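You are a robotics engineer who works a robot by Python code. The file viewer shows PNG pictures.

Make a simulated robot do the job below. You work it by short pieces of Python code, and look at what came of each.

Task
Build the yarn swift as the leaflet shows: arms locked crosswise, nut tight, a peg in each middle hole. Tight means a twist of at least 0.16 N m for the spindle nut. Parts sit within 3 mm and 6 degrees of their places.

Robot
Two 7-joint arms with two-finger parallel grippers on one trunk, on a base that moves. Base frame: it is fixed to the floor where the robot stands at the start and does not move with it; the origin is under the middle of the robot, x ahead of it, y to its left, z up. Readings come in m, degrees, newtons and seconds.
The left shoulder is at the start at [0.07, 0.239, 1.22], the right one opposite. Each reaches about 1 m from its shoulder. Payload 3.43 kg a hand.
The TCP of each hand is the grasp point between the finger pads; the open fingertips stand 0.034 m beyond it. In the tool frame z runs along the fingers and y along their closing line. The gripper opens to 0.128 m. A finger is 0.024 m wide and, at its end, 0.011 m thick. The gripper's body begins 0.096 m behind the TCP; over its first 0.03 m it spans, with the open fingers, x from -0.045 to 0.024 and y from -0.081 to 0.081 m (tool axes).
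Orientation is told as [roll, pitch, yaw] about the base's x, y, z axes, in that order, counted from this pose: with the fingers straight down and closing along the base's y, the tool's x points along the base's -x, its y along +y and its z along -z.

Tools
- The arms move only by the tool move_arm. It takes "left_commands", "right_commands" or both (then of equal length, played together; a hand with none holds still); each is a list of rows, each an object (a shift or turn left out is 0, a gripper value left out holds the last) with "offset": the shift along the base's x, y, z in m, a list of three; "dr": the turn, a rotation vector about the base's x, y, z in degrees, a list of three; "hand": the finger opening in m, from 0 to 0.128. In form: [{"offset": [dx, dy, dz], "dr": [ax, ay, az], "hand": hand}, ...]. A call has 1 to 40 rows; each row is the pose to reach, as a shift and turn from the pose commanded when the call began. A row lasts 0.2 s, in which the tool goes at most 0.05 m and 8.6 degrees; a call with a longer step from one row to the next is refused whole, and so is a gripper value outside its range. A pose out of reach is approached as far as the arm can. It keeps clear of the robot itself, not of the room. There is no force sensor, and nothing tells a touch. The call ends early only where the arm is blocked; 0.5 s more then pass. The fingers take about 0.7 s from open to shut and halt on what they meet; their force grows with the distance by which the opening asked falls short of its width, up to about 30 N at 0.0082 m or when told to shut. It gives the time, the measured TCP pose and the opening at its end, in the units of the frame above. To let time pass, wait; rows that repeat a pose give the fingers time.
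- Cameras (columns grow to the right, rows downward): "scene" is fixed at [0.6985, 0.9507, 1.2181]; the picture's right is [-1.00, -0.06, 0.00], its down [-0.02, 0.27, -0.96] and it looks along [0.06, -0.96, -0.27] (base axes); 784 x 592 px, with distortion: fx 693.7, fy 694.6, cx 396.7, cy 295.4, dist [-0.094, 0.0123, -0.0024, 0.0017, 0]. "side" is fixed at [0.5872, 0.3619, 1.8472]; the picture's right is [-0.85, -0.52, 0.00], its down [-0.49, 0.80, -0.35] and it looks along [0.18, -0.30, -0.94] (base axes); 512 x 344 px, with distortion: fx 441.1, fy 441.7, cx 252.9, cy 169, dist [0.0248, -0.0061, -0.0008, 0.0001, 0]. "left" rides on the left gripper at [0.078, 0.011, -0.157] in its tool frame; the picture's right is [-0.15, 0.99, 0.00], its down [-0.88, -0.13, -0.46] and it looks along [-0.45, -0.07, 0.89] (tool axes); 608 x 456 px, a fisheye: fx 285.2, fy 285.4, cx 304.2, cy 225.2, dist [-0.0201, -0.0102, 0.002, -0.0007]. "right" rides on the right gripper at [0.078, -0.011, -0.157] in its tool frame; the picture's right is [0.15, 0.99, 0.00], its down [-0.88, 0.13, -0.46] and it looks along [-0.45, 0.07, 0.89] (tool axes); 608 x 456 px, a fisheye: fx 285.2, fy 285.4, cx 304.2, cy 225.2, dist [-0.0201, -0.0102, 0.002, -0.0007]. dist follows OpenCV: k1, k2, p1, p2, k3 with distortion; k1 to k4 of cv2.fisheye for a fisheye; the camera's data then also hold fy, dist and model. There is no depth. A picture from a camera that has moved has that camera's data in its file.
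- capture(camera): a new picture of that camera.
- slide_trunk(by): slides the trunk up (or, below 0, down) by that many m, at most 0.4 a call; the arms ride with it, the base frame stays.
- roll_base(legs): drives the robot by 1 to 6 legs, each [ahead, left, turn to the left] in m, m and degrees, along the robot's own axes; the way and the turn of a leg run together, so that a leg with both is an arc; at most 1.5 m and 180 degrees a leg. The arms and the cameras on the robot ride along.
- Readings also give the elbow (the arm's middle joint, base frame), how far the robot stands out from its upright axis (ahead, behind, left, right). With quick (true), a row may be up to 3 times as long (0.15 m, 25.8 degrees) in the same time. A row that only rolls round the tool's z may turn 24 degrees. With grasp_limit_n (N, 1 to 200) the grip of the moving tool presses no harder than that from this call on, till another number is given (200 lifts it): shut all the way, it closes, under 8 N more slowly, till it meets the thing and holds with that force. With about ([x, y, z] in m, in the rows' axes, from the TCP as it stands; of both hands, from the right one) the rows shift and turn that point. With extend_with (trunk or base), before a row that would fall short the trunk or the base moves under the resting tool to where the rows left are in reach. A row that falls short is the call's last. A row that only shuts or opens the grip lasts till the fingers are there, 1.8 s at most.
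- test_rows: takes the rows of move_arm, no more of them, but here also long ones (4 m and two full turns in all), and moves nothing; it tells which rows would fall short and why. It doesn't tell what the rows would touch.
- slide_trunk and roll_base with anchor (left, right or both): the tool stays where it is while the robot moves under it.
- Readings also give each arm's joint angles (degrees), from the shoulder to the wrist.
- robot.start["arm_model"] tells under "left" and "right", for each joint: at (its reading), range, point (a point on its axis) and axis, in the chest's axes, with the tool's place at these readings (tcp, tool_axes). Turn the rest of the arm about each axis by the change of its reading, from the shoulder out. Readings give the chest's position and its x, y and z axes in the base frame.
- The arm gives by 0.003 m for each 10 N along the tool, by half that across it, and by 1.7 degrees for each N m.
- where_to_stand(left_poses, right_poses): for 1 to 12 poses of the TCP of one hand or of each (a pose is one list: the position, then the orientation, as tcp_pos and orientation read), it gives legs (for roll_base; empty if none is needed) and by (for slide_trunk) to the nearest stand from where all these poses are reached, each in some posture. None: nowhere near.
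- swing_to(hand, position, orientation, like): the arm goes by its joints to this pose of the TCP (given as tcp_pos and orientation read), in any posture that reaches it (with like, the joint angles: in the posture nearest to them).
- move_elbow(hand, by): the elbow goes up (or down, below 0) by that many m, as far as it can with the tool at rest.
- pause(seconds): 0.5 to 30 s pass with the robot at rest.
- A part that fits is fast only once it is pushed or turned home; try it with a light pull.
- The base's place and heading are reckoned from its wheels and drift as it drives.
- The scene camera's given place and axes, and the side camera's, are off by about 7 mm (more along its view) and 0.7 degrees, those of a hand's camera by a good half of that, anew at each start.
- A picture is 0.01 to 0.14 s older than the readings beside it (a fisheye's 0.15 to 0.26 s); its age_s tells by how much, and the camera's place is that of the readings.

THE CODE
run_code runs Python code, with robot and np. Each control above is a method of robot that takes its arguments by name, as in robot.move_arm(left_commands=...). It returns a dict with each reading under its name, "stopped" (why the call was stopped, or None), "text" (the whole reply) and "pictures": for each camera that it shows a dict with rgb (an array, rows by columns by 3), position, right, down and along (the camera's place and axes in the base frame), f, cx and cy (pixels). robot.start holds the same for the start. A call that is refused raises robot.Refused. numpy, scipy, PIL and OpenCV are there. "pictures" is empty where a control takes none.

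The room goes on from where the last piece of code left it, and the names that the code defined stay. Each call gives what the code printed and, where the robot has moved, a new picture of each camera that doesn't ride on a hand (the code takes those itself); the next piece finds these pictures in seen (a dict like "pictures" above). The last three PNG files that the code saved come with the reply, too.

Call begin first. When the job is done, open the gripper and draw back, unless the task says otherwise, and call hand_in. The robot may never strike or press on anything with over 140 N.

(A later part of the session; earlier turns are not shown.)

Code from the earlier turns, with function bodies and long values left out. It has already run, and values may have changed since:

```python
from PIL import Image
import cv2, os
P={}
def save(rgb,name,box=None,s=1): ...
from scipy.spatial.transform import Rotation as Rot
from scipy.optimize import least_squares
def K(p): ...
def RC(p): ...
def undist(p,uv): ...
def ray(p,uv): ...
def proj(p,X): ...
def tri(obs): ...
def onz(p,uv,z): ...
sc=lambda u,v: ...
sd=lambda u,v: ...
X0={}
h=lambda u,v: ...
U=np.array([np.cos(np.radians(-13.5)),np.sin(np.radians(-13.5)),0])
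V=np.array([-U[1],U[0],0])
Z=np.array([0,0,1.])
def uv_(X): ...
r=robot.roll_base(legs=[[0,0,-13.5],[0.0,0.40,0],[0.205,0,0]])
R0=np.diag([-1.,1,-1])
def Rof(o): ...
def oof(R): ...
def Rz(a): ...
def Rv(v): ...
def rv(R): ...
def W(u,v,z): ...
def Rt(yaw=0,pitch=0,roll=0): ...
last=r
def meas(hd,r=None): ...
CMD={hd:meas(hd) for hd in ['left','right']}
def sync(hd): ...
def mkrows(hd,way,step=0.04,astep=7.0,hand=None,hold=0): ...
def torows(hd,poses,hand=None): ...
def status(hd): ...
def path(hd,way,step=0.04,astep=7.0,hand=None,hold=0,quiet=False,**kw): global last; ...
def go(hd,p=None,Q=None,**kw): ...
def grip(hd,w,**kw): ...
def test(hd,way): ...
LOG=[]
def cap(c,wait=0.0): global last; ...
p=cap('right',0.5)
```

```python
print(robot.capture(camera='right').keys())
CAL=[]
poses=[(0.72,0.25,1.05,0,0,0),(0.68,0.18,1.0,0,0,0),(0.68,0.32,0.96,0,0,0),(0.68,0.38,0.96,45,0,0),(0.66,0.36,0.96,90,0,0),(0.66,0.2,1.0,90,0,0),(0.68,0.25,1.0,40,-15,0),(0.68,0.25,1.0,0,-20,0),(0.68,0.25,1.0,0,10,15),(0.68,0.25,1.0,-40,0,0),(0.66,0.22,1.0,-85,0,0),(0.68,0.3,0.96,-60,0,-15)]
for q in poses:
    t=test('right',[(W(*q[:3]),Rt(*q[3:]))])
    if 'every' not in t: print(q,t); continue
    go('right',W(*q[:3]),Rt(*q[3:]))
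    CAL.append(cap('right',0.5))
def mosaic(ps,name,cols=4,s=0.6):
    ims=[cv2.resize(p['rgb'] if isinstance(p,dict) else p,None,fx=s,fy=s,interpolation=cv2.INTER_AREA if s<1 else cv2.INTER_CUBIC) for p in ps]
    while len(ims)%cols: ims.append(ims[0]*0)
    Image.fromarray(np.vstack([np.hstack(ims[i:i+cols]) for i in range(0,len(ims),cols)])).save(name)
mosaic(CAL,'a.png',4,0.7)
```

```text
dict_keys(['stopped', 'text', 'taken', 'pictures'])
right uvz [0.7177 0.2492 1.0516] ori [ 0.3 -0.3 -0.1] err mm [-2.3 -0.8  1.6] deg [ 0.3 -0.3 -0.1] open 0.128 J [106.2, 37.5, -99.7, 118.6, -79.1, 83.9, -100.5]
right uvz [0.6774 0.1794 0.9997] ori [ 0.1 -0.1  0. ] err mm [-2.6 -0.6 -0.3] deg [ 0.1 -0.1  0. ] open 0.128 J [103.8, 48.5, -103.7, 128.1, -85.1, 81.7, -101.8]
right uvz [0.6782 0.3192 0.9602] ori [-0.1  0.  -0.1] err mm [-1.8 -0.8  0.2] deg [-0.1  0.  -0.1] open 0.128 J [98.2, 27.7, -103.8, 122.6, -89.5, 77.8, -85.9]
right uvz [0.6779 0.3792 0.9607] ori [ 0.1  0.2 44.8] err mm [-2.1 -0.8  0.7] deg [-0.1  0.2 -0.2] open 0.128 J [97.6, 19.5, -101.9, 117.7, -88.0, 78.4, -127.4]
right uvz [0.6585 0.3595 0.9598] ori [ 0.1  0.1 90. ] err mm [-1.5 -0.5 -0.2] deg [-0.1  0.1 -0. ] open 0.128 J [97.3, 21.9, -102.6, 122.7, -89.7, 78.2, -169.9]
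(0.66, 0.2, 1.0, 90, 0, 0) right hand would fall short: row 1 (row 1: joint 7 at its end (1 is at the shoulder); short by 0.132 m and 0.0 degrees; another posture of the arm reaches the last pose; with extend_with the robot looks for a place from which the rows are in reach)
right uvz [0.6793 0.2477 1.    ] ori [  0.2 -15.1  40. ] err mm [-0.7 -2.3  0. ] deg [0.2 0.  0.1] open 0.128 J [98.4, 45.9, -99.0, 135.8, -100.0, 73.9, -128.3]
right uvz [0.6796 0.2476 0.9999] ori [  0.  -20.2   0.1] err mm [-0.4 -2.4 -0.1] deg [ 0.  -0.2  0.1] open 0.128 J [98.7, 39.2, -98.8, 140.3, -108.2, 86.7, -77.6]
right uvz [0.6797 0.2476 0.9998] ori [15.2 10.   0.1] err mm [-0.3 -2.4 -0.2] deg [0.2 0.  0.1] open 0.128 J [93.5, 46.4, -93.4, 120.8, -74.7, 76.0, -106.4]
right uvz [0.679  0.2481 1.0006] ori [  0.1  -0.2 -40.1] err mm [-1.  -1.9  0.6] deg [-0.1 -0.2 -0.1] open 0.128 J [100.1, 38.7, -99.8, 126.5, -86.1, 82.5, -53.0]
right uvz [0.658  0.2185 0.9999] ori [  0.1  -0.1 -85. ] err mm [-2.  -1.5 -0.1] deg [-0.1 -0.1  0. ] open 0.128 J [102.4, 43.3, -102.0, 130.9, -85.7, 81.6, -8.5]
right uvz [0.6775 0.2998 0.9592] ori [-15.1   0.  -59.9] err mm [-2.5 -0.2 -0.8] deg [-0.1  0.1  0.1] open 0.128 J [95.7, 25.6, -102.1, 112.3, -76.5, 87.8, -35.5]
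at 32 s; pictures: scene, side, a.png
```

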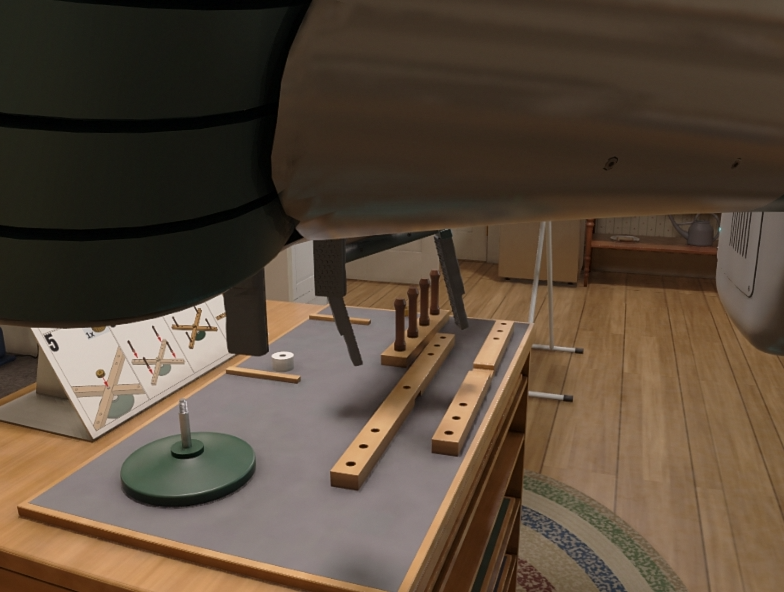

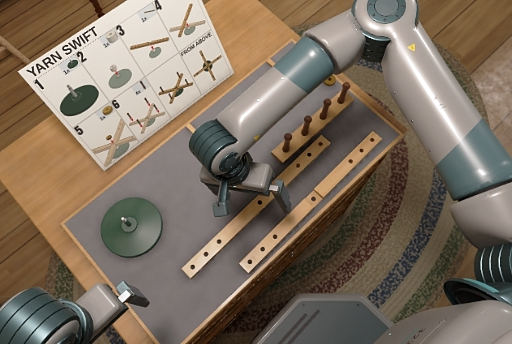

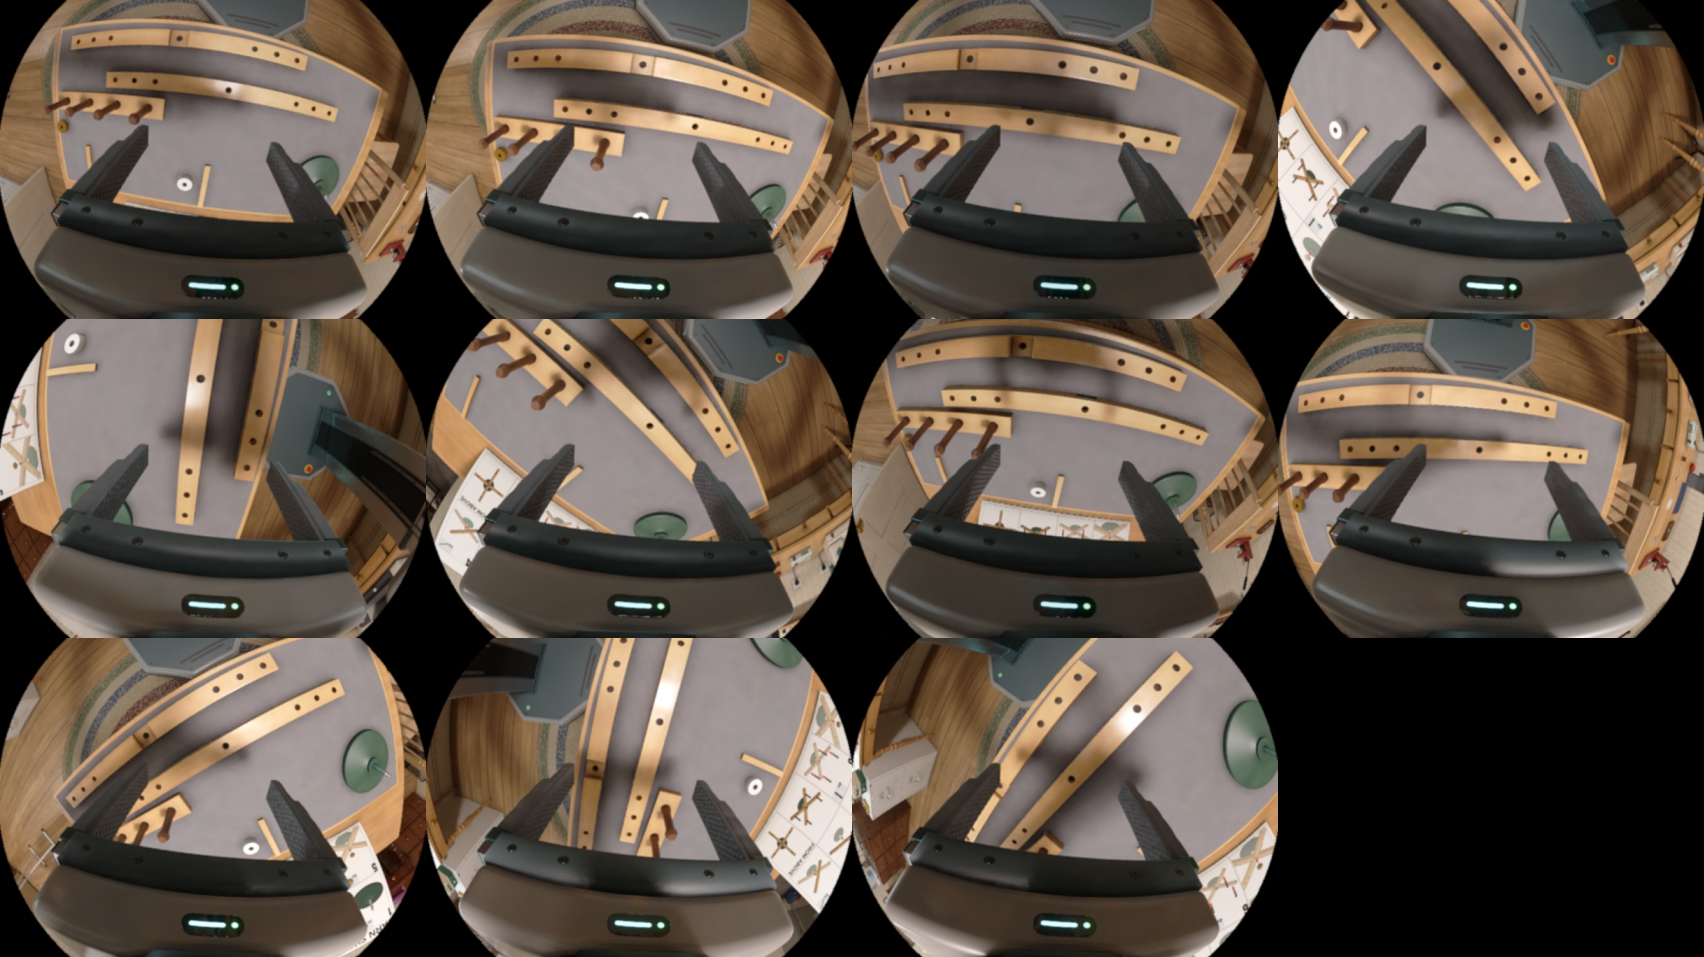

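```python
from scipy import ndimage as ndi
def blobs(p):
    g=p['rgb'][:,:,0].astype(np.float32)
    cl=cv2.morphologyEx(g,cv2.MORPH_CLOSE,cv2.getStructuringElement(cv2.MORPH_ELLIPSE,(19,19)))
    rel=(cl-g)/np.maximum(cl,1)
    m=(rel>0.35)&(cl>100)
    lab,n=ndi.label(m); out=[]
    for i,s in enumerate(ndi.find_objects(lab)):
        mm=lab[s]==i+1; a=mm.sum()
        if a<8 or a>260: continue
        if a<0.55*mm.size or max(mm.shape)>2.2*min(mm.shape): continue
        big=ndi.binary_dilation(lab==i+1,iterations=2)
        pk=np.percentile(rel[lab==i+1],60)
        w=np.clip((rel/pk-0.25)/0.5,0,1)*big
        ring=ndi.binary_dilation(big,iterations=1)&~big
        col=p['rgb'][ring].astype(float)
        if np.mean(col[:,0]-col[:,2]>25)<0.8: continue
        cy,cx=ndi.center_of_mass(w); out.append((cx,cy,w.sum()))
    return np.array(out).reshape(-1,3)
for p in CAL: p['blobs']=blobs(p)
names=['A1','A2','A3','Ac','A5','A6','A7','B1','B2','B3','Bc','B5','B6','B7']
X0['Ac']=(X0['A1']+X0['A7'])/2-Z*0.01
p=CAL[0]
for n in names:
    q=proj(p,X0[n]); d=p['blobs'][:,:2]-q; j=np.argmin(np.hypot(*d.T)); print(n,q.round(1),d[j].round(1),p['blobs'][j,2].round(1))
```

```text
A1 [426.6  89.1] [-2.7 -3.1] 39.4
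A2 [397.6  80.7] [-2.6 -3.3] 44.4
A3 [366.8  72.8] [-3.2 -3.1] 47.4
Ac [259.9  57.8] [-4.  -3.1] 51.9
A5 [161.8  56.6] [-3.8 -2.6] 33.0
A6 [137.8  58.7] [-4.4 -2.4] 28.4
A7 [115.8  61.5] [-4.1 -2.3] 24.7
B1 [471.1 164. ] [-1.2 -2.5] 26.3
B2 [449.1 157.7] [-1.5 -2.7] 30.5
B3 [424.6 151.3] [-1.8 -2.9] 35.0
Bc [329.1 131.4] [ 34.5 -61.7] 47.4
B5 [225.1 118.9] [-3.8 -2.6] 44.9
B6 [195.9 117.4] [-4.4 -2.8] 38.8
B7 [168.2 116.3] [-3.9 -2.6] 35.7
at 32 s; pictures: none, as the robot has not moved
```

```python
def nominal(p):
    t,Q=p['meas']; return Q.T@(np.array(p['position'])-t),Q.T@RC(p)
HE={}
def camof(p,he=None,pose=None):
    he=he or HE[p['cam']]; t,Q=pose or p['meas']
    q=dict(p); q['position']=t+Q@he[0]; M=Q@he[1]; q['right'],q['down'],q['along']=M.T
    return q
def meanHE(ps):
    N=[nominal(p) for p in ps]
    print(np.std([n[0] for n in N],axis=0))
    return np.mean([n[0] for n in N],axis=0),Rot.from_matrix([n[1] for n in N]).mean().as_matrix()
NOM={'right':meanHE(CAL)}; HE['right']=NOM['right']; print(NOM)
def match(ps,X,tol):
    obs=[]
    for i,p in enumerate(ps):
        c=camof(p)
        for n in X:
            q=proj(c,X[n]); d=np.hypot(*(p['blobs'][:,:2]-q).T)
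            if len(d) and d.min()<tol: obs.append((i,n,p['blobs'][d.argmin(),:2]))
    return obs
def bundle(ps,X,obs,sp=0.0004,sa=0.1,spx=0.25,fixX=False,key='meas'):
    cams=sorted({p['cam'] for p in ps}); ns=[n for n in X if any(o[1]==n for o in obs)]
    by=[[o for o in obs if o[0]==i] for i in range(len(ps))]
    def unpack(x):
        he={c:(NOM[c][0]+x[6*i:6*i+3]*1e-3,Rv(x[6*i+3:6*i+6])@NOM[c][1]) for i,c in enumerate(cams)}
        k=6*len(cams); XX={n:X[n]+x[k+3*i:k+3*i+3]*1e-3 for i,n in enumerate(ns)}; k+=3*len(ns)
        return he,XX,x[k:].reshape(-1,6)
    def f(x,sep=False):
        he,XX,D=unpack(x); res=[]
        for p,d,ob in zip(ps,D,by):
            if not ob: continue
            t,Q=p[key]; c=camof(p,he[p['cam']],(t+d[:3]*1e-3,Rv(d[3:])@Q))
            res.append((proj(c,np.array([XX[o[1]] for o in ob]))-np.array([o[2] for o in ob])).ravel()/spx)
        res=np.concatenate(res)
        if sep: return res*spx
        return np.r_[res,(D[:,:3]*1e-3/sp).ravel(),(D[:,3:]/sa).ravel(),(x[:6*len(cams)].reshape(-1,6)/[4,4,4,.5,.5,.5]).ravel(),x[6*len(cams):6*len(cams)+3*len(ns)]/(0.05 if fixX else 100)]
    s=least_squares(f,np.zeros(6*len(cams)+3*len(ns)+6*len(ps)),loss='soft_l1',f_scale=2)
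    he,XX,D=unpack(s.x); e=f(s.x,True)
    sd_=np.sqrt(np.diag(np.linalg.inv(s.jac.T@s.jac)))
    print('n',len(obs),'rms px',e.std(),'max',abs(e).max(),'\nhe',s.x[:6*len(cams)],'\nsd',sd_[:6*len(cams)])
    return he,XX,D
X={n:X0[n] for n in names}
he,XX,D=bundle(CAL,X,match(CAL,X,9)); HE.update(he)
he,X,D=bundle(CAL,XX,match(CAL,XX,3)); HE.update(he)
print(D.round(2))
for n in X: print(n,uv_(X[n]))
```

```text
[0.0006 0.0009 0.0007]
{'right': (array([ 0.0777, -0.0114, -0.1566]), array([[ 0.1466, -0.8804, -0.451 ],
       [ 0.9892,  0.1303,  0.0671],
       [-0.0003, -0.456 ,  0.89  ]]))}
n 117 rms px 0.0756204207927133 max 0.3547922663152292 
he [ 2.8026  4.0894 -1.7373 -0.2055 -0.0712  0.6156] 
sd [0.4727 0.5296 1.1983 0.0956 0.0882 0.1669]
n 125 rms px 0.08223854380828191 max 0.4566869751259617 
he [ 2.7869  3.9096 -1.8886 -0.2367 -0.0582  0.5995] 
sd [0.4299 0.5089 1.1971 0.0909 0.0814 0.1653]
[[ 0.61 -0.47  0.1  -0.08 -0.1  -0.  ]
 [ 0.25 -0.46  0.35 -0.06 -0.02 -0.02]
 [ 0.17 -0.86 -0.24 -0.04 -0.03 -0.01]
 [-0.52  0.61  0.55 -0.01  0.07  0.1 ]
 [ 0.25 -0.33  0.   -0.02 -0.02  0.11]
 [-0.33  0.3  -0.1   0.01  0.05  0.02]
 [-0.39  0.22 -0.07  0.03  0.06 -0.06]
 [ 0.06  0.57 -0.32  0.12 -0.04 -0.06]
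 [-0.1   0.3  -0.52  0.04 -0.   -0.03]
 [ 0.08  0.05 -0.14 -0.01 -0.02 -0.06]
 [-0.08 -0.07  0.45 -0.02  0.05 -0.01]]
A1 [0.6014 0.3885 0.861 ]
A2 [0.6008 0.3484 0.861 ]
A3 [0.6003 0.3084 0.8609]
Ac [0.5987 0.1783 0.8519]
A5 [0.597  0.0488 0.8615]
A6 [0.5965 0.0089 0.8616]
A7 [ 0.596  -0.0307  0.8618]
B1 [0.6837 0.4855 0.8606]
B2 [0.6832 0.4454 0.8607]
B3 [0.6827 0.4053 0.8608]
Bc [0.6812 0.2751 0.8606]
B5 [0.6797 0.1453 0.8613]
B6 [0.6792 0.1054 0.8616]
B7 [0.6788 0.0655 0.8616]
at 32 s; pictures: none, as the robot has not moved
```

```python
def campose(p):
    t,M=NOM[p['cam']]; Q=RC(p)@M.T
    return np.array(p['position'])-Q@t,Q
def avgpose(a,b): return (a[0]+b[0])/2,Rot.from_matrix([a[1],b[1]]).mean().as_matrix()
for p in CAL:
    p['pic']=campose(p); p['avg']=avgpose(p['pic'],p['meas'])
    print(uv_(p['pic'][0]-p['meas'][0])*1e3,rv(p['pic'][1]@p['meas'][1].T).round(2),uv_(p['pic'][0]-p['cmd'][0])*1e3,rv(p['pic'][1]@p['cmd'][1].T).round(2))
obs=match(CAL,X,3)
for key in ['meas','pic','avg','cmd']:
    print(key); he_,X_,D_=bundle(CAL,X,obs,key=key); print('D std',D_.std(0))
print(robot.capture(camera='right')['text'])
```

```text
[ 0.1783  0.0332 -0.6296] [-0.06  0.03  0.05] [-2.0317 -1.3322 -0.7296] [0.04 0.   0.05]
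[ 1.2731 -0.6634  1.3365] [-0.11  0.01 -0.05] [-1.2664 -1.3591  1.3365] [-0.03 -0.11 -0.05]
[ 0.1804 -0.2329  0.4845] [ 0.13 -0.06  0.03] [-1.681  -1.1071  0.5845] [ 0.1  -0.16  0.03]
[-1.6685  1.7787 -0.0575] [-0.01  0.07  0.22] [-2.0601 -0.5344 -0.2575] [ 0.16  0.17 -0.18]
[ 0.0337  0.0256 -0.4599] [ 0.08  0.03 -0.03] [-1.4846 -0.5232 -0.7599] [-0.09  0.17 -0.23]
[-0.8609  0.7706 -0.7169] [-0.04 -0.03 -0.05] [-1.694  -1.6401 -0.8169] [ 0.18 -0.04  0.  ]
[-1.1082 -1.0586  0.7333] [ 0.11  0.02 -0.04] [-1.6496 -3.3993  0.6333] [-0.03 -0.15  0.13]
[ 0.4447 -0.2991 -0.7115] [ 0.02 -0.07 -0.09] [-0.4352 -2.5154 -0.3115] [ 0.21 -0.11 -0.12]
[-1.1551  0.4627 -0.3907] [ 0.09 -0.   -0.02] [-2.2294 -1.8003  0.3093] [ 0.05 -0.28  0.08]
[-0.496  -0.3235 -0.722 ] [-0.03 -0.   -0.07] [-2.4356 -1.7636 -0.622 ] [-0.14 -0.09  0.03]
[-0.2187  0.154   0.601 ] [-0.    0.19  0.04] [-2.4287  0.1704 -0.299 ] [-0.    0.19  0.14]
meas
n 125 rms px 0.08223841515563993 max 0.4566914501986332 
he [ 2.787   3.9096 -1.8886 -0.2367 -0.0582  0.5995] 
sd [0.4299 0.5089 1.1971 0.0909 0.0814 0.1653]
D std [0.3137 0.4484 0.3169 0.0529 0.0504 0.0571]
pic
n 125 rms px 0.08180634447193685 max 0.37762026495258283 
he [ 3.3973  3.8126 -0.0366 -0.2333 -0.0716  0.1645] 
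sd [0.4354 0.5036 1.1386 0.092  0.0825 0.1581]
D std [0.3083 0.4347 0.5139 0.0497 0.0427 0.0519]
avg
n 125 rms px 0.0788324968050638 max 0.41724388873197427 
he [ 3.0872  3.8875 -0.9479 -0.2325 -0.066   0.3894] 
sd [0.4162 0.4917 1.1308 0.0895 0.081  0.1559]
D std [0.2365 0.3354 0.3124 0.0412 0.0362 0.0424]
cmd
n 125 rms px 0.0820689761167608 max 0.4245712573357707 
he [ 3.0632  2.7422 -0.3825 -0.4294 -0.151   0.2994] 
sd [0.4255 0.4897 1.1197 0.089  0.0814 0.1596]
D std [0.2631 0.4733 0.2027 0.0501 0.0533 0.0768]
taken
at 32 s; pictures: none, as the robot has not moved
```

```python
def cap(c,wait=0.5):
    global last
    ms=[meas(c)] if c in CMD else []
    if wait: last=robot.pause(seconds=max(wait,0.5))
    p=robot.capture(camera=c)['pictures'][c]; p['cam']=c
    if c in CMD:
        p['raw']=meas(c); p['cmd']=CMD[c]; p['open']=last[c+'_opening']; p['J']=last[c+'_joint angles']
        p['meas']=p['raw']
        if c in NOM: p['pic']=campose(p); p['meas']=avgpose(p['pic'],p['raw'])
    LOG.append(p); return p
for p in CAL: p['raw']=p['meas']; p['meas']=p['avg']
he,X,D=bundle(CAL,X,obs); HE.update(he)
print(test('left',[(W(0.60,0.76,1.27),Rt())]))
go('left',W(0.60,0.76,1.27),Rt())
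go('right',W(0.72,0.36,1.03),Rt(0))
SP=[]
for q in [(0.80,0.47,1.02,0,0,0),(0.856,0.524,1.02,0,0,0),(0.856,0.524,0.98,0,0,0),(0.856,0.524,0.98,45,0,0),(0.856,0.524,0.98,-45,0,0),(0.856,0.524,0.98,-90,0,0)]:
    t=test('right',[(W(*q[:3]),Rt(*q[3:]))])
    if 'every' not in t: print(q,t); continue
    go('right',W(*q[:3]),Rt(*q[3:]))
    SP.append(cap('right'))
mosaic(SP,'a.png',3,1)
```

```text
n 125 rms px 0.0788324968050638 max 0.41724388873197427 
he [ 3.0872  3.8875 -0.9479 -0.2325 -0.066   0.3894] 
sd [0.4162 0.4917 1.1308 0.0895 0.081  0.1559]
every row is in reach
left uvz [0.5977 0.7584 1.2706] ori [-0.1  0.1  0.1] err mm [-2.3 -1.6  0.6] deg [-0.1  0.1  0.1] open 0.1279 J [129.0, 65.0, -86.4, 120.0, -54.0, 113.7, -116.7]
right uvz [0.7181 0.3606 1.0302] ori [-0.3  0.   0.1] err mm [-1.9  0.6  0.2] deg [-0.3 -0.   0.1] open 0.128 J [98.3, 22.8, -93.0, 112.1, -83.0, 87.5, -91.2]
right uvz [0.7973 0.4697 1.02  ] ori [-0.3  0.1  0. ] err mm [-2.7 -0.3  0. ] deg [-0.3  0.1  0. ] open 0.128 J [97.0, 6.4, -93.6, 86.0, -82.9, 87.8, -100.8]
right uvz [0.8536 0.5228 1.0218] ori [-0.2  0.3  0. ] err mm [-2.4 -1.2  1.8] deg [-0.2  0.3  0. ] open 0.128 J [96.0, -3.9, -93.4, 64.6, -82.9, 89.2, -111.6]
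right uvz [0.8539 0.5239 0.9806] ori [-0.1  0.1  0. ] err mm [-2.1 -0.1  0.6] deg [-0.1  0.1  0. ] open 0.128 J [92.9, -4.0, -95.1, 64.9, -85.2, 86.4, -111.3]
right uvz [0.8548 0.5238 0.9789] ori [ 0.2  0.2 44.9] err mm [-1.2 -0.2 -1.1] deg [ 0.   0.3 -0.1] open 0.128 J [92.2, -3.9, -94.0, 64.8, -86.1, 87.1, -156.3]
right uvz [0.8542 0.5231 0.9799] ori [  0.   -0.3 -44.9] err mm [-1.8 -0.9 -0.1] deg [-0.2 -0.2  0.1] open 0.128 J [94.2, -4.0, -97.5, 65.3, -83.4, 84.6, -66.3]
right uvz [0.8542 0.5227 0.9788] ori [ -0.1  -0.2 -89.9] err mm [-1.8 -1.3 -1.2] deg [-0.2  0.1  0.1] open 0.128 J [94.8, -4.1, -98.6, 65.0, -81.9, 84.0, -21.8]
at 50 s; pictures: scene, side, a.png
```

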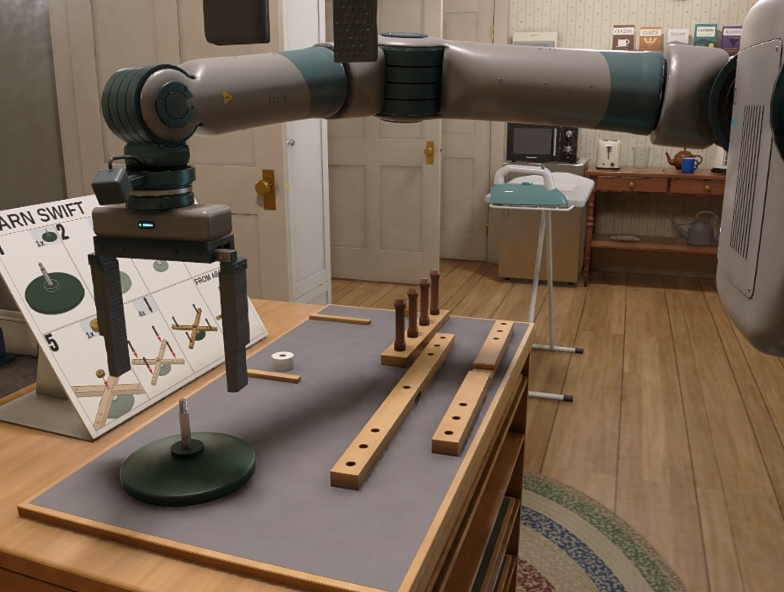

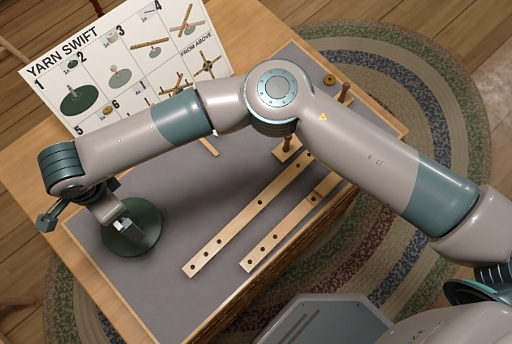

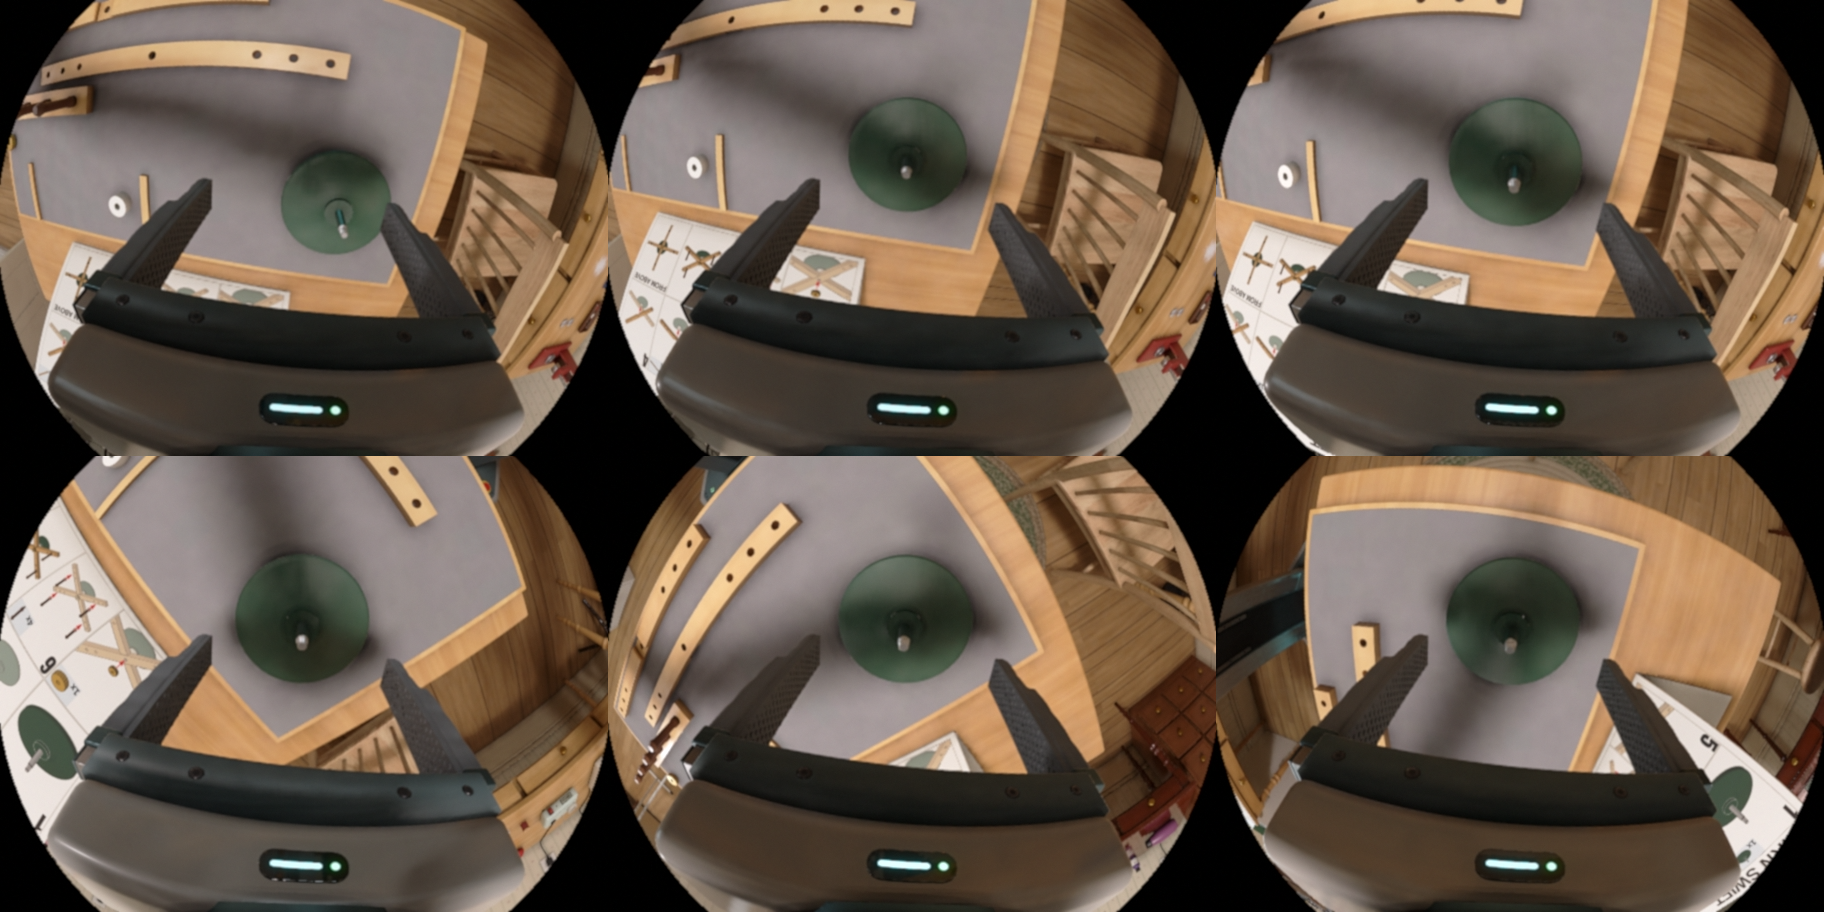

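```python
def samp(img,uv):
    return ndi.map_coordinates(img,[uv[...,1],uv[...,0]],order=3,mode='nearest')
def circ(c,r,n=60,a=None):
    a=np.linspace(0,2*np.pi,n,endpoint=False) if a is None else np.radians(a)
    return np.array(c)+r*(np.cos(a)[:,None]*U+np.sin(a)[:,None]*V)
def edges(cam,img,c,r,w,sign,n=60,a=None,ming=0):
    rs=np.linspace(r-w,r+w,41)
    UVs=np.array([proj(cam,circ(c,x,n,a)) for x in rs])
    pr=samp(img,UVs); g=sign*np.gradient(ndi.gaussian_filter1d(pr,1.5,axis=0,mode='nearest'),axis=0)
    out=[]
    for j in range(g.shape[1]):
        i=g[:,j].argmax()
        if 1<i<39 and sign*(pr[-1,j]-pr[0,j])>ming:
            d=0.5*(g[i-1,j]-g[i+1,j])/(g[i-1,j]-2*g[i,j]+g[i+1,j])
            out.append(UVs[i,j]+d*(UVs[i+1,j]-UVs[i-1,j])/2)
    return np.array(out)
def fitcirc(ps,c,r,w,sign,chan,fixz=False,fixr=False,it=3,ming=0,verbose=True,a=None):
    c=np.array(c,float); cams=[camof(p) if 'meas' in p else p for p in ps]; imgs=[chan(p['rgb'].astype(float)) for p in ps]
    for k in range(it):
        E=[edges(cm,im,c,r,w,sign,ming=ming,a=a) for cm,im in zip(cams,imgs)]
        def un(x): return c+np.array([x[0],x[1],0 if fixz else x[2]])*1e-3, r+(0 if fixr else x[3])*1e-3
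        def f(x):
            cc,rr=un(x)
            return np.concatenate([np.linalg.norm(onz(cm,e,cc[2])-cc,axis=1)-rr for cm,e in zip(cams,E) if len(e)>1]+[x*1e-6])*1e3
        s=least_squares(f,np.zeros(4),loss='cauchy',f_scale=0.3); c,r=un(s.x)
    if verbose: print('c',uv_(c),'r',round(r,5),'med res mm',np.median(abs(s.fun)).round(2),'n',[len(e) for e in E])
    return c,r
def zoom(p,Xc,half=30,s=6,marks=(),lines=()):
    cm=camof(p) if 'meas' in p else p
    q=proj(cm,Xc) if len(Xc)==3 else np.array(Xc); x0,y0=int(round(q[0]))-half,int(round(q[1]))-half
    im=np.array(Image.fromarray(p['rgb']).crop((x0,y0,x0+2*half,y0+2*half)).resize((2*half*s,2*half*s),Image.BICUBIC))
    T=lambda u:((u-[x0,y0]+.5)*s-.5)
    for m in marks:
        for u in np.atleast_2d(T(proj(cm,m))): cv2.circle(im,(int(round(u[0])),int(round(u[1]))),1,(0,255,255),-1)
    for m in lines:
        cv2.polylines(im,[np.round(T(proj(cm,m))).astype(np.int32)],False,(255,0,255),1)
    cv2.putText(im,f'{x0},{y0} x{s}',(2,12),0,0.4,(255,255,0),1)
    return im
lum=lambda a:a.mean(2)
grn=lambda a:(a[:,:,0]+a[:,:,2])/2
cB,rB=fitcirc(SP,W(0.853,0.527,0.852),0.07,0.012,1,grn)
cB,rB=fitcirc(SP,cB,rB,0.004,1,grn)
for p in SP: fitcirc([p],cB,rB,0.004,1,grn,fixz=True)
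tip=cB*[1,1,0]+Z*0.925
mosaic([zoom(p,tip,40,6,marks=[circ(tip,0.005,12)]) for p in SP],'a.png',3,1)
```

```text
c [0.8505 0.5224 0.8516] r 0.07045 med res mm 0.37 n [54, 60, 60, 60, 60, 59]
c [0.8504 0.5223 0.8524] r 0.07012 med res mm 0.34 n [51, 58, 58, 52, 58, 56]
c [0.8512 0.5226 0.8524] r 0.07009 med res mm 0.17 n [49]
c [0.8502 0.5222 0.8524] r 0.07022 med res mm 0.19 n [58]
c [0.8503 0.5227 0.8524] r 0.07017 med res mm 0.14 n [59]
c [0.8506 0.5221 0.8524] r 0.06981 med res mm 0.18 n [52]
c [0.8505 0.5222 0.8524] r 0.07024 med res mm 0.17 n [59]
c [0.8509 0.5226 0.8524] r 0.06985 med res mm 0.19 n [55]
at 50 s; pictures: a.png
```

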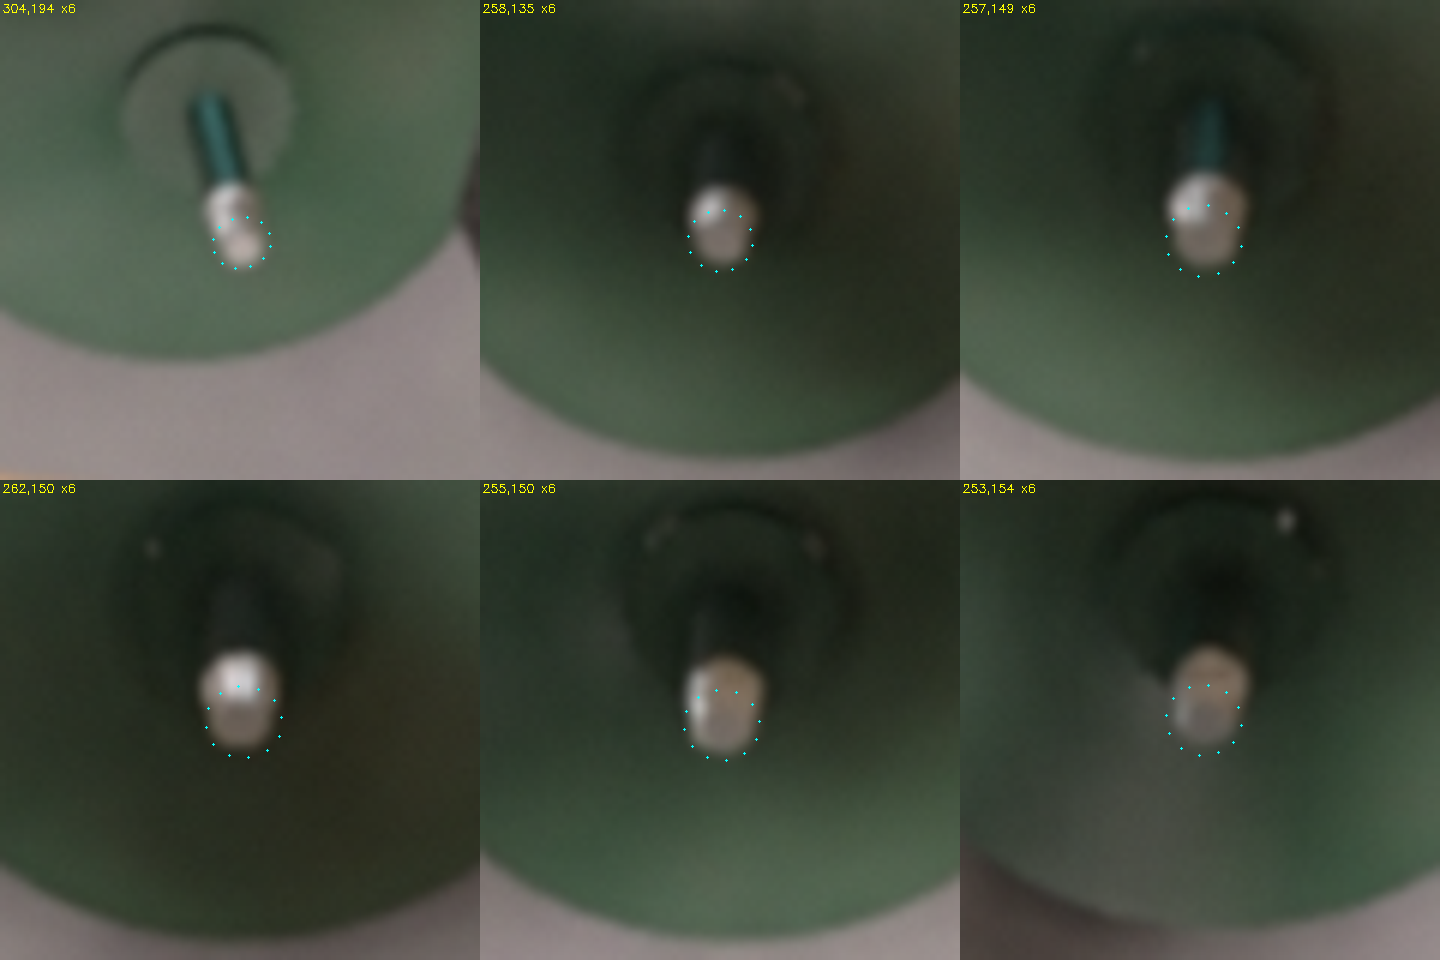

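```python
def tour(qs,hd='right',**kw):
    out=[]
    for q in qs:
        t=test(hd,[(W(*q[:3]),Rt(*q[3:]))])
        if 'every' not in t: print(q,t); continue
        go(hd,W(*q[:3]),Rt(*q[3:]),**kw)
        out.append(cap(hd))
    return out
go('right',W(0.83,0.45,1.03),Rt(-45))
NU=tour([(0.80,0.1,1.02,0,0,0),(0.74,0.03,1.0,0,0,0),(0.79,-0.10,1.0,0,0,0),(0.79,-0.10,1.0,-60,0,0),(0.74,0.03,1.0,-90,0,0),(0.74,0.05,1.0,60,0,0)])
SC=tour([(0.88,0.216,1.0,0,0,0),(0.89,0.216,0.93,0,0,0),(0.86,0.216,0.96,40,0,0)])
mosaic(NU+SC,'a.png',3,1)
```

```text
right uvz [0.8289 0.4491 1.03  ] ori [  0.3  -0.2 -45.1] err mm [-1.1 -0.9  0. ] deg [ 0.1 -0.4 -0.1] open 0.128 J [98.3, 7.8, -94.8, 81.9, -81.8, 87.3, -61.2]
right uvz [0.8    0.0985 1.0214] ori [0.1 0.2 0.3] err mm [ 0.  -1.5  1.4] deg [0.1 0.2 0.3] open 0.128 J [97.6, 50.7, -94.5, 103.8, -85.0, 89.9, -127.3]
right uvz [0.7395 0.0289 1.0003] ori [ 0.1 -0.1  0.1] err mm [-0.5 -1.1  0.3] deg [ 0.1 -0.1  0.1] open 0.128 J [95.7, 63.1, -95.0, 113.4, -87.7, 88.8, -130.0]
right uvz [ 0.7867 -0.1015  0.9994] ori [0.5 0.1 0.2] err mm [-3.3 -1.5 -0.6] deg [0.5 0.1 0.2] open 0.128 J [96.5, 67.0, -96.3, 93.7, -87.2, 89.4, -153.7]
right uvz [ 0.7879 -0.1017  1.0003] ori [  0.4   0.  -59.8] err mm [-2.1 -1.7  0.3] deg [ 0.2 -0.3  0.2] open 0.128 J [98.5, 67.0, -98.0, 94.0, -86.8, 89.1, -93.4]
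right uvz [0.736  0.0292 0.9996] ori [  0.2   0.1 -90.1] err mm [-4.  -0.8 -0.4] deg [ 0.1 -0.2 -0.1] open 0.128 J [99.0, 63.1, -97.7, 113.8, -86.5, 88.5, -39.6]
(0.74, 0.05, 1.0, 60, 0, 0) right hand would fall short: row 1 (row 1: joint 7 at its end (1 is at the shoulder); short by 0.002 m and 15.0 degrees; another posture of the arm reaches the last pose; with extend_with the robot looks for a place from which the rows are in reach)
right uvz [0.8786 0.2174 1.0005] ori [0.  0.3 0. ] err mm [-1.4  1.4  0.5] deg [ 0.   0.3 -0. ] open 0.128 J [95.1, 31.9, -94.6, 86.4, -85.4, 88.3, -125.6]
right uvz [0.8881 0.2167 0.9304] ori [ 0.2  0.  -0.1] err mm [-1.9  0.7  0.4] deg [ 0.2 -0.  -0.1] open 0.128 J [89.5, 30.9, -96.2, 84.0, -89.8, 83.2, -126.7]
right uvz [0.8585 0.2156 0.9601] ori [-0.1 -0.1 40. ] err mm [-1.5 -0.4  0.1] deg [-0.  -0.1 -0. ] open 0.128 J [91.7, 33.6, -95.5, 91.4, -88.8, 85.2, -162.3]
at 72 s; pictures: scene, side, a.png
```

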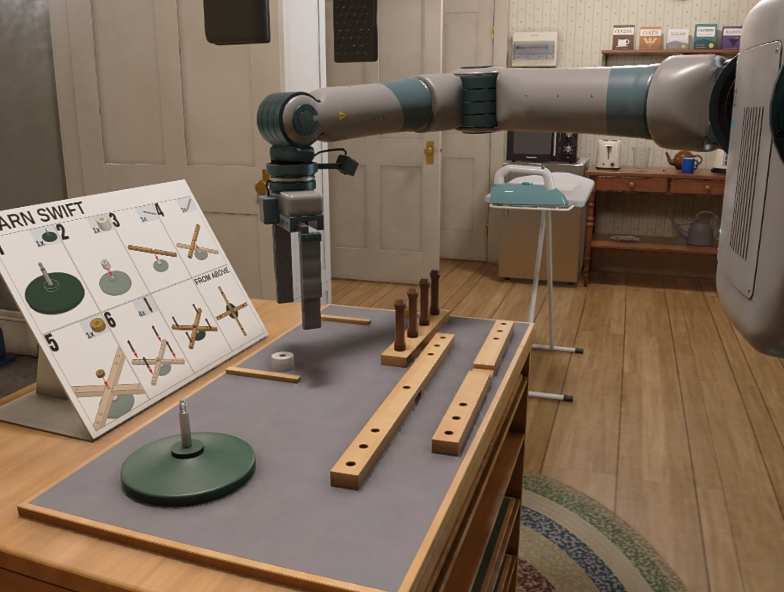

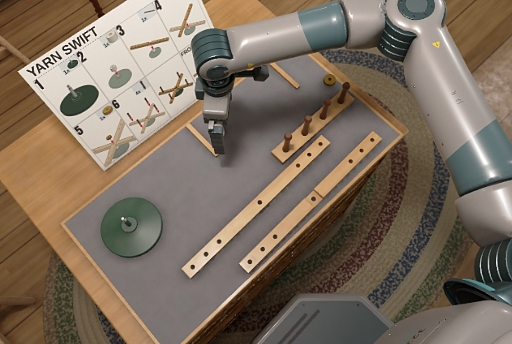

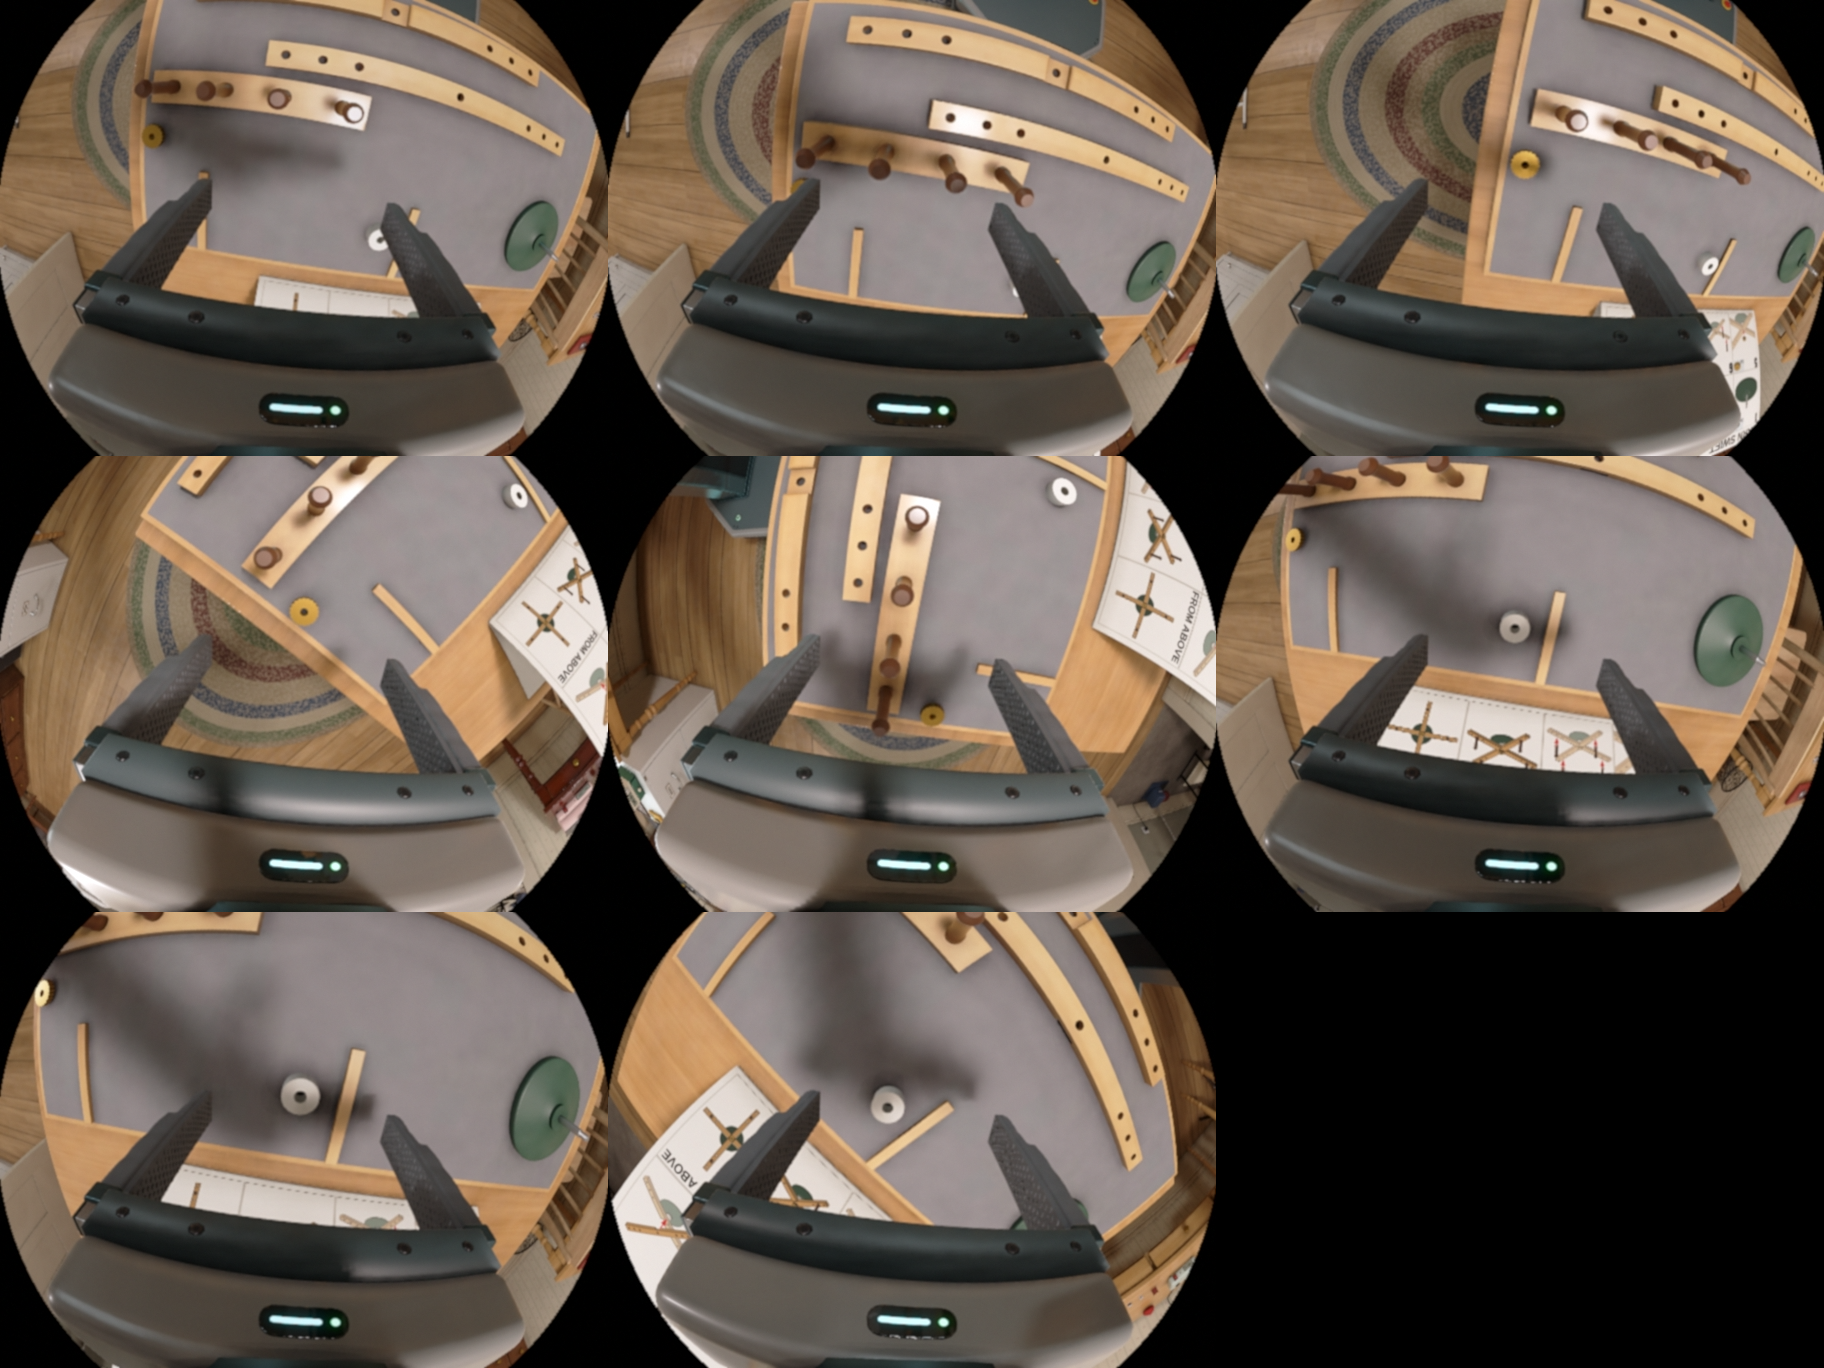

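```python
ALL=CAL+SP+NU+SC
for p in ALL:
    if 'blobs' not in p: p['blobs']=blobs(p)
he,X,D=bundle(ALL,X,match(ALL,X,2.5)); HE.update(he)
print(D.std(0))
for n in X: print(n,uv_(X[n]))
for p,d in zip(ALL,D):
    p['meas0']=p['meas']; p['meas']=(p['meas'][0]+d[:3]*1e-3,Rv(d[3:])@p['meas'][1])
cB,rB=fitcirc(SP,cB,rB,0.004,1,grn)
red=lambda a:a[:,:,0]
cS,rS=fitcirc(SC+NU[3:5],W(0.889,0.217,0.861),0.005,0.005,1,lum)
cS,rS=fitcirc(SC+NU[3:5],cS,rS,0.003,1,lum)
cS2,rS2=fitcirc(SC+NU[3:5],cS,0.016,0.004,-1,lum)
Nps=[NU[0],NU[2],NU[3],NU[4],SC[0]]
cN,rN=fitcirc(Nps,W(0.786,-0.099,0.855),0.005,0.005,1,red)
cN,rN=fitcirc(Nps,cN,rN,0.003,1,red)
cN2,rN2=fitcirc(Nps,cN,0.016,0.004,-1,lambda a:a[:,:,0]-a[:,:,2])
mosaic([zoom(p,cS,30,6,marks=[circ(cS,rS,12),circ(cS2,rS2,24)]) for p in SC+NU[3:5]]+[zoom(p,cN,30,6,marks=[circ(cN,rN,12),circ(cN2,rN2,24)]) for p in Nps],'a.png',5,1)
```

```text
n 200 rms px 0.07824299887915663 max 0.5199301449262155 
he [ 3.1205  3.9421 -0.1408 -0.2091 -0.0734  0.2502] 
sd [0.3248 0.3021 0.8594 0.0518 0.0598 0.0392]
[0.2517 0.308  0.2294 0.0374 0.045  0.0431]
A1 [0.6004 0.3884 0.8593]
A2 [0.6001 0.3483 0.8594]
A3 [0.5998 0.3084 0.8593]
Ac [0.5989 0.1783 0.8505]
A5 [0.598  0.0485 0.8596]
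A6 [0.5977 0.0085 0.8597]
A7 [ 0.5975 -0.0315  0.8595]
B1 [0.682  0.4856 0.8593]
B2 [0.6818 0.4456 0.8594]
B3 [0.6815 0.4056 0.8593]
Bc [0.6809 0.2756 0.8592]
B5 [0.6802 0.1457 0.8595]
B6 [0.68   0.1057 0.8597]
B7 [0.6798 0.0657 0.8595]
c [0.8507 0.5225 0.8511] r 0.07018 med res mm 0.27 n [49, 58, 58, 52, 59, 56]
c [0.8852 0.2167 0.862 ] r 0.00481 med res mm 0.19 n [60, 60, 60, 60, 60]
c [0.8852 0.2167 0.862 ] r 0.0048 med res mm 0.19 n [60, 60, 60, 60, 60]
c [0.8849 0.2165 0.8625] r 0.01626 med res mm 0.18 n [60, 60, 60, 60, 60]
c [ 0.7916 -0.1008  0.8469] r 0.00894 med res mm 1.1 n [52, 31, 33, 53, 27]
c [ 0.7917 -0.1008  0.8466] r 0.00901 med res mm 0.92 n [49, 35, 30, 48, 27]
c [ 0.7859 -0.09    0.8549] r 0.01557 med res mm 0.33 n [60, 60, 60, 60, 60]
at 72 s; pictures: a.png
```

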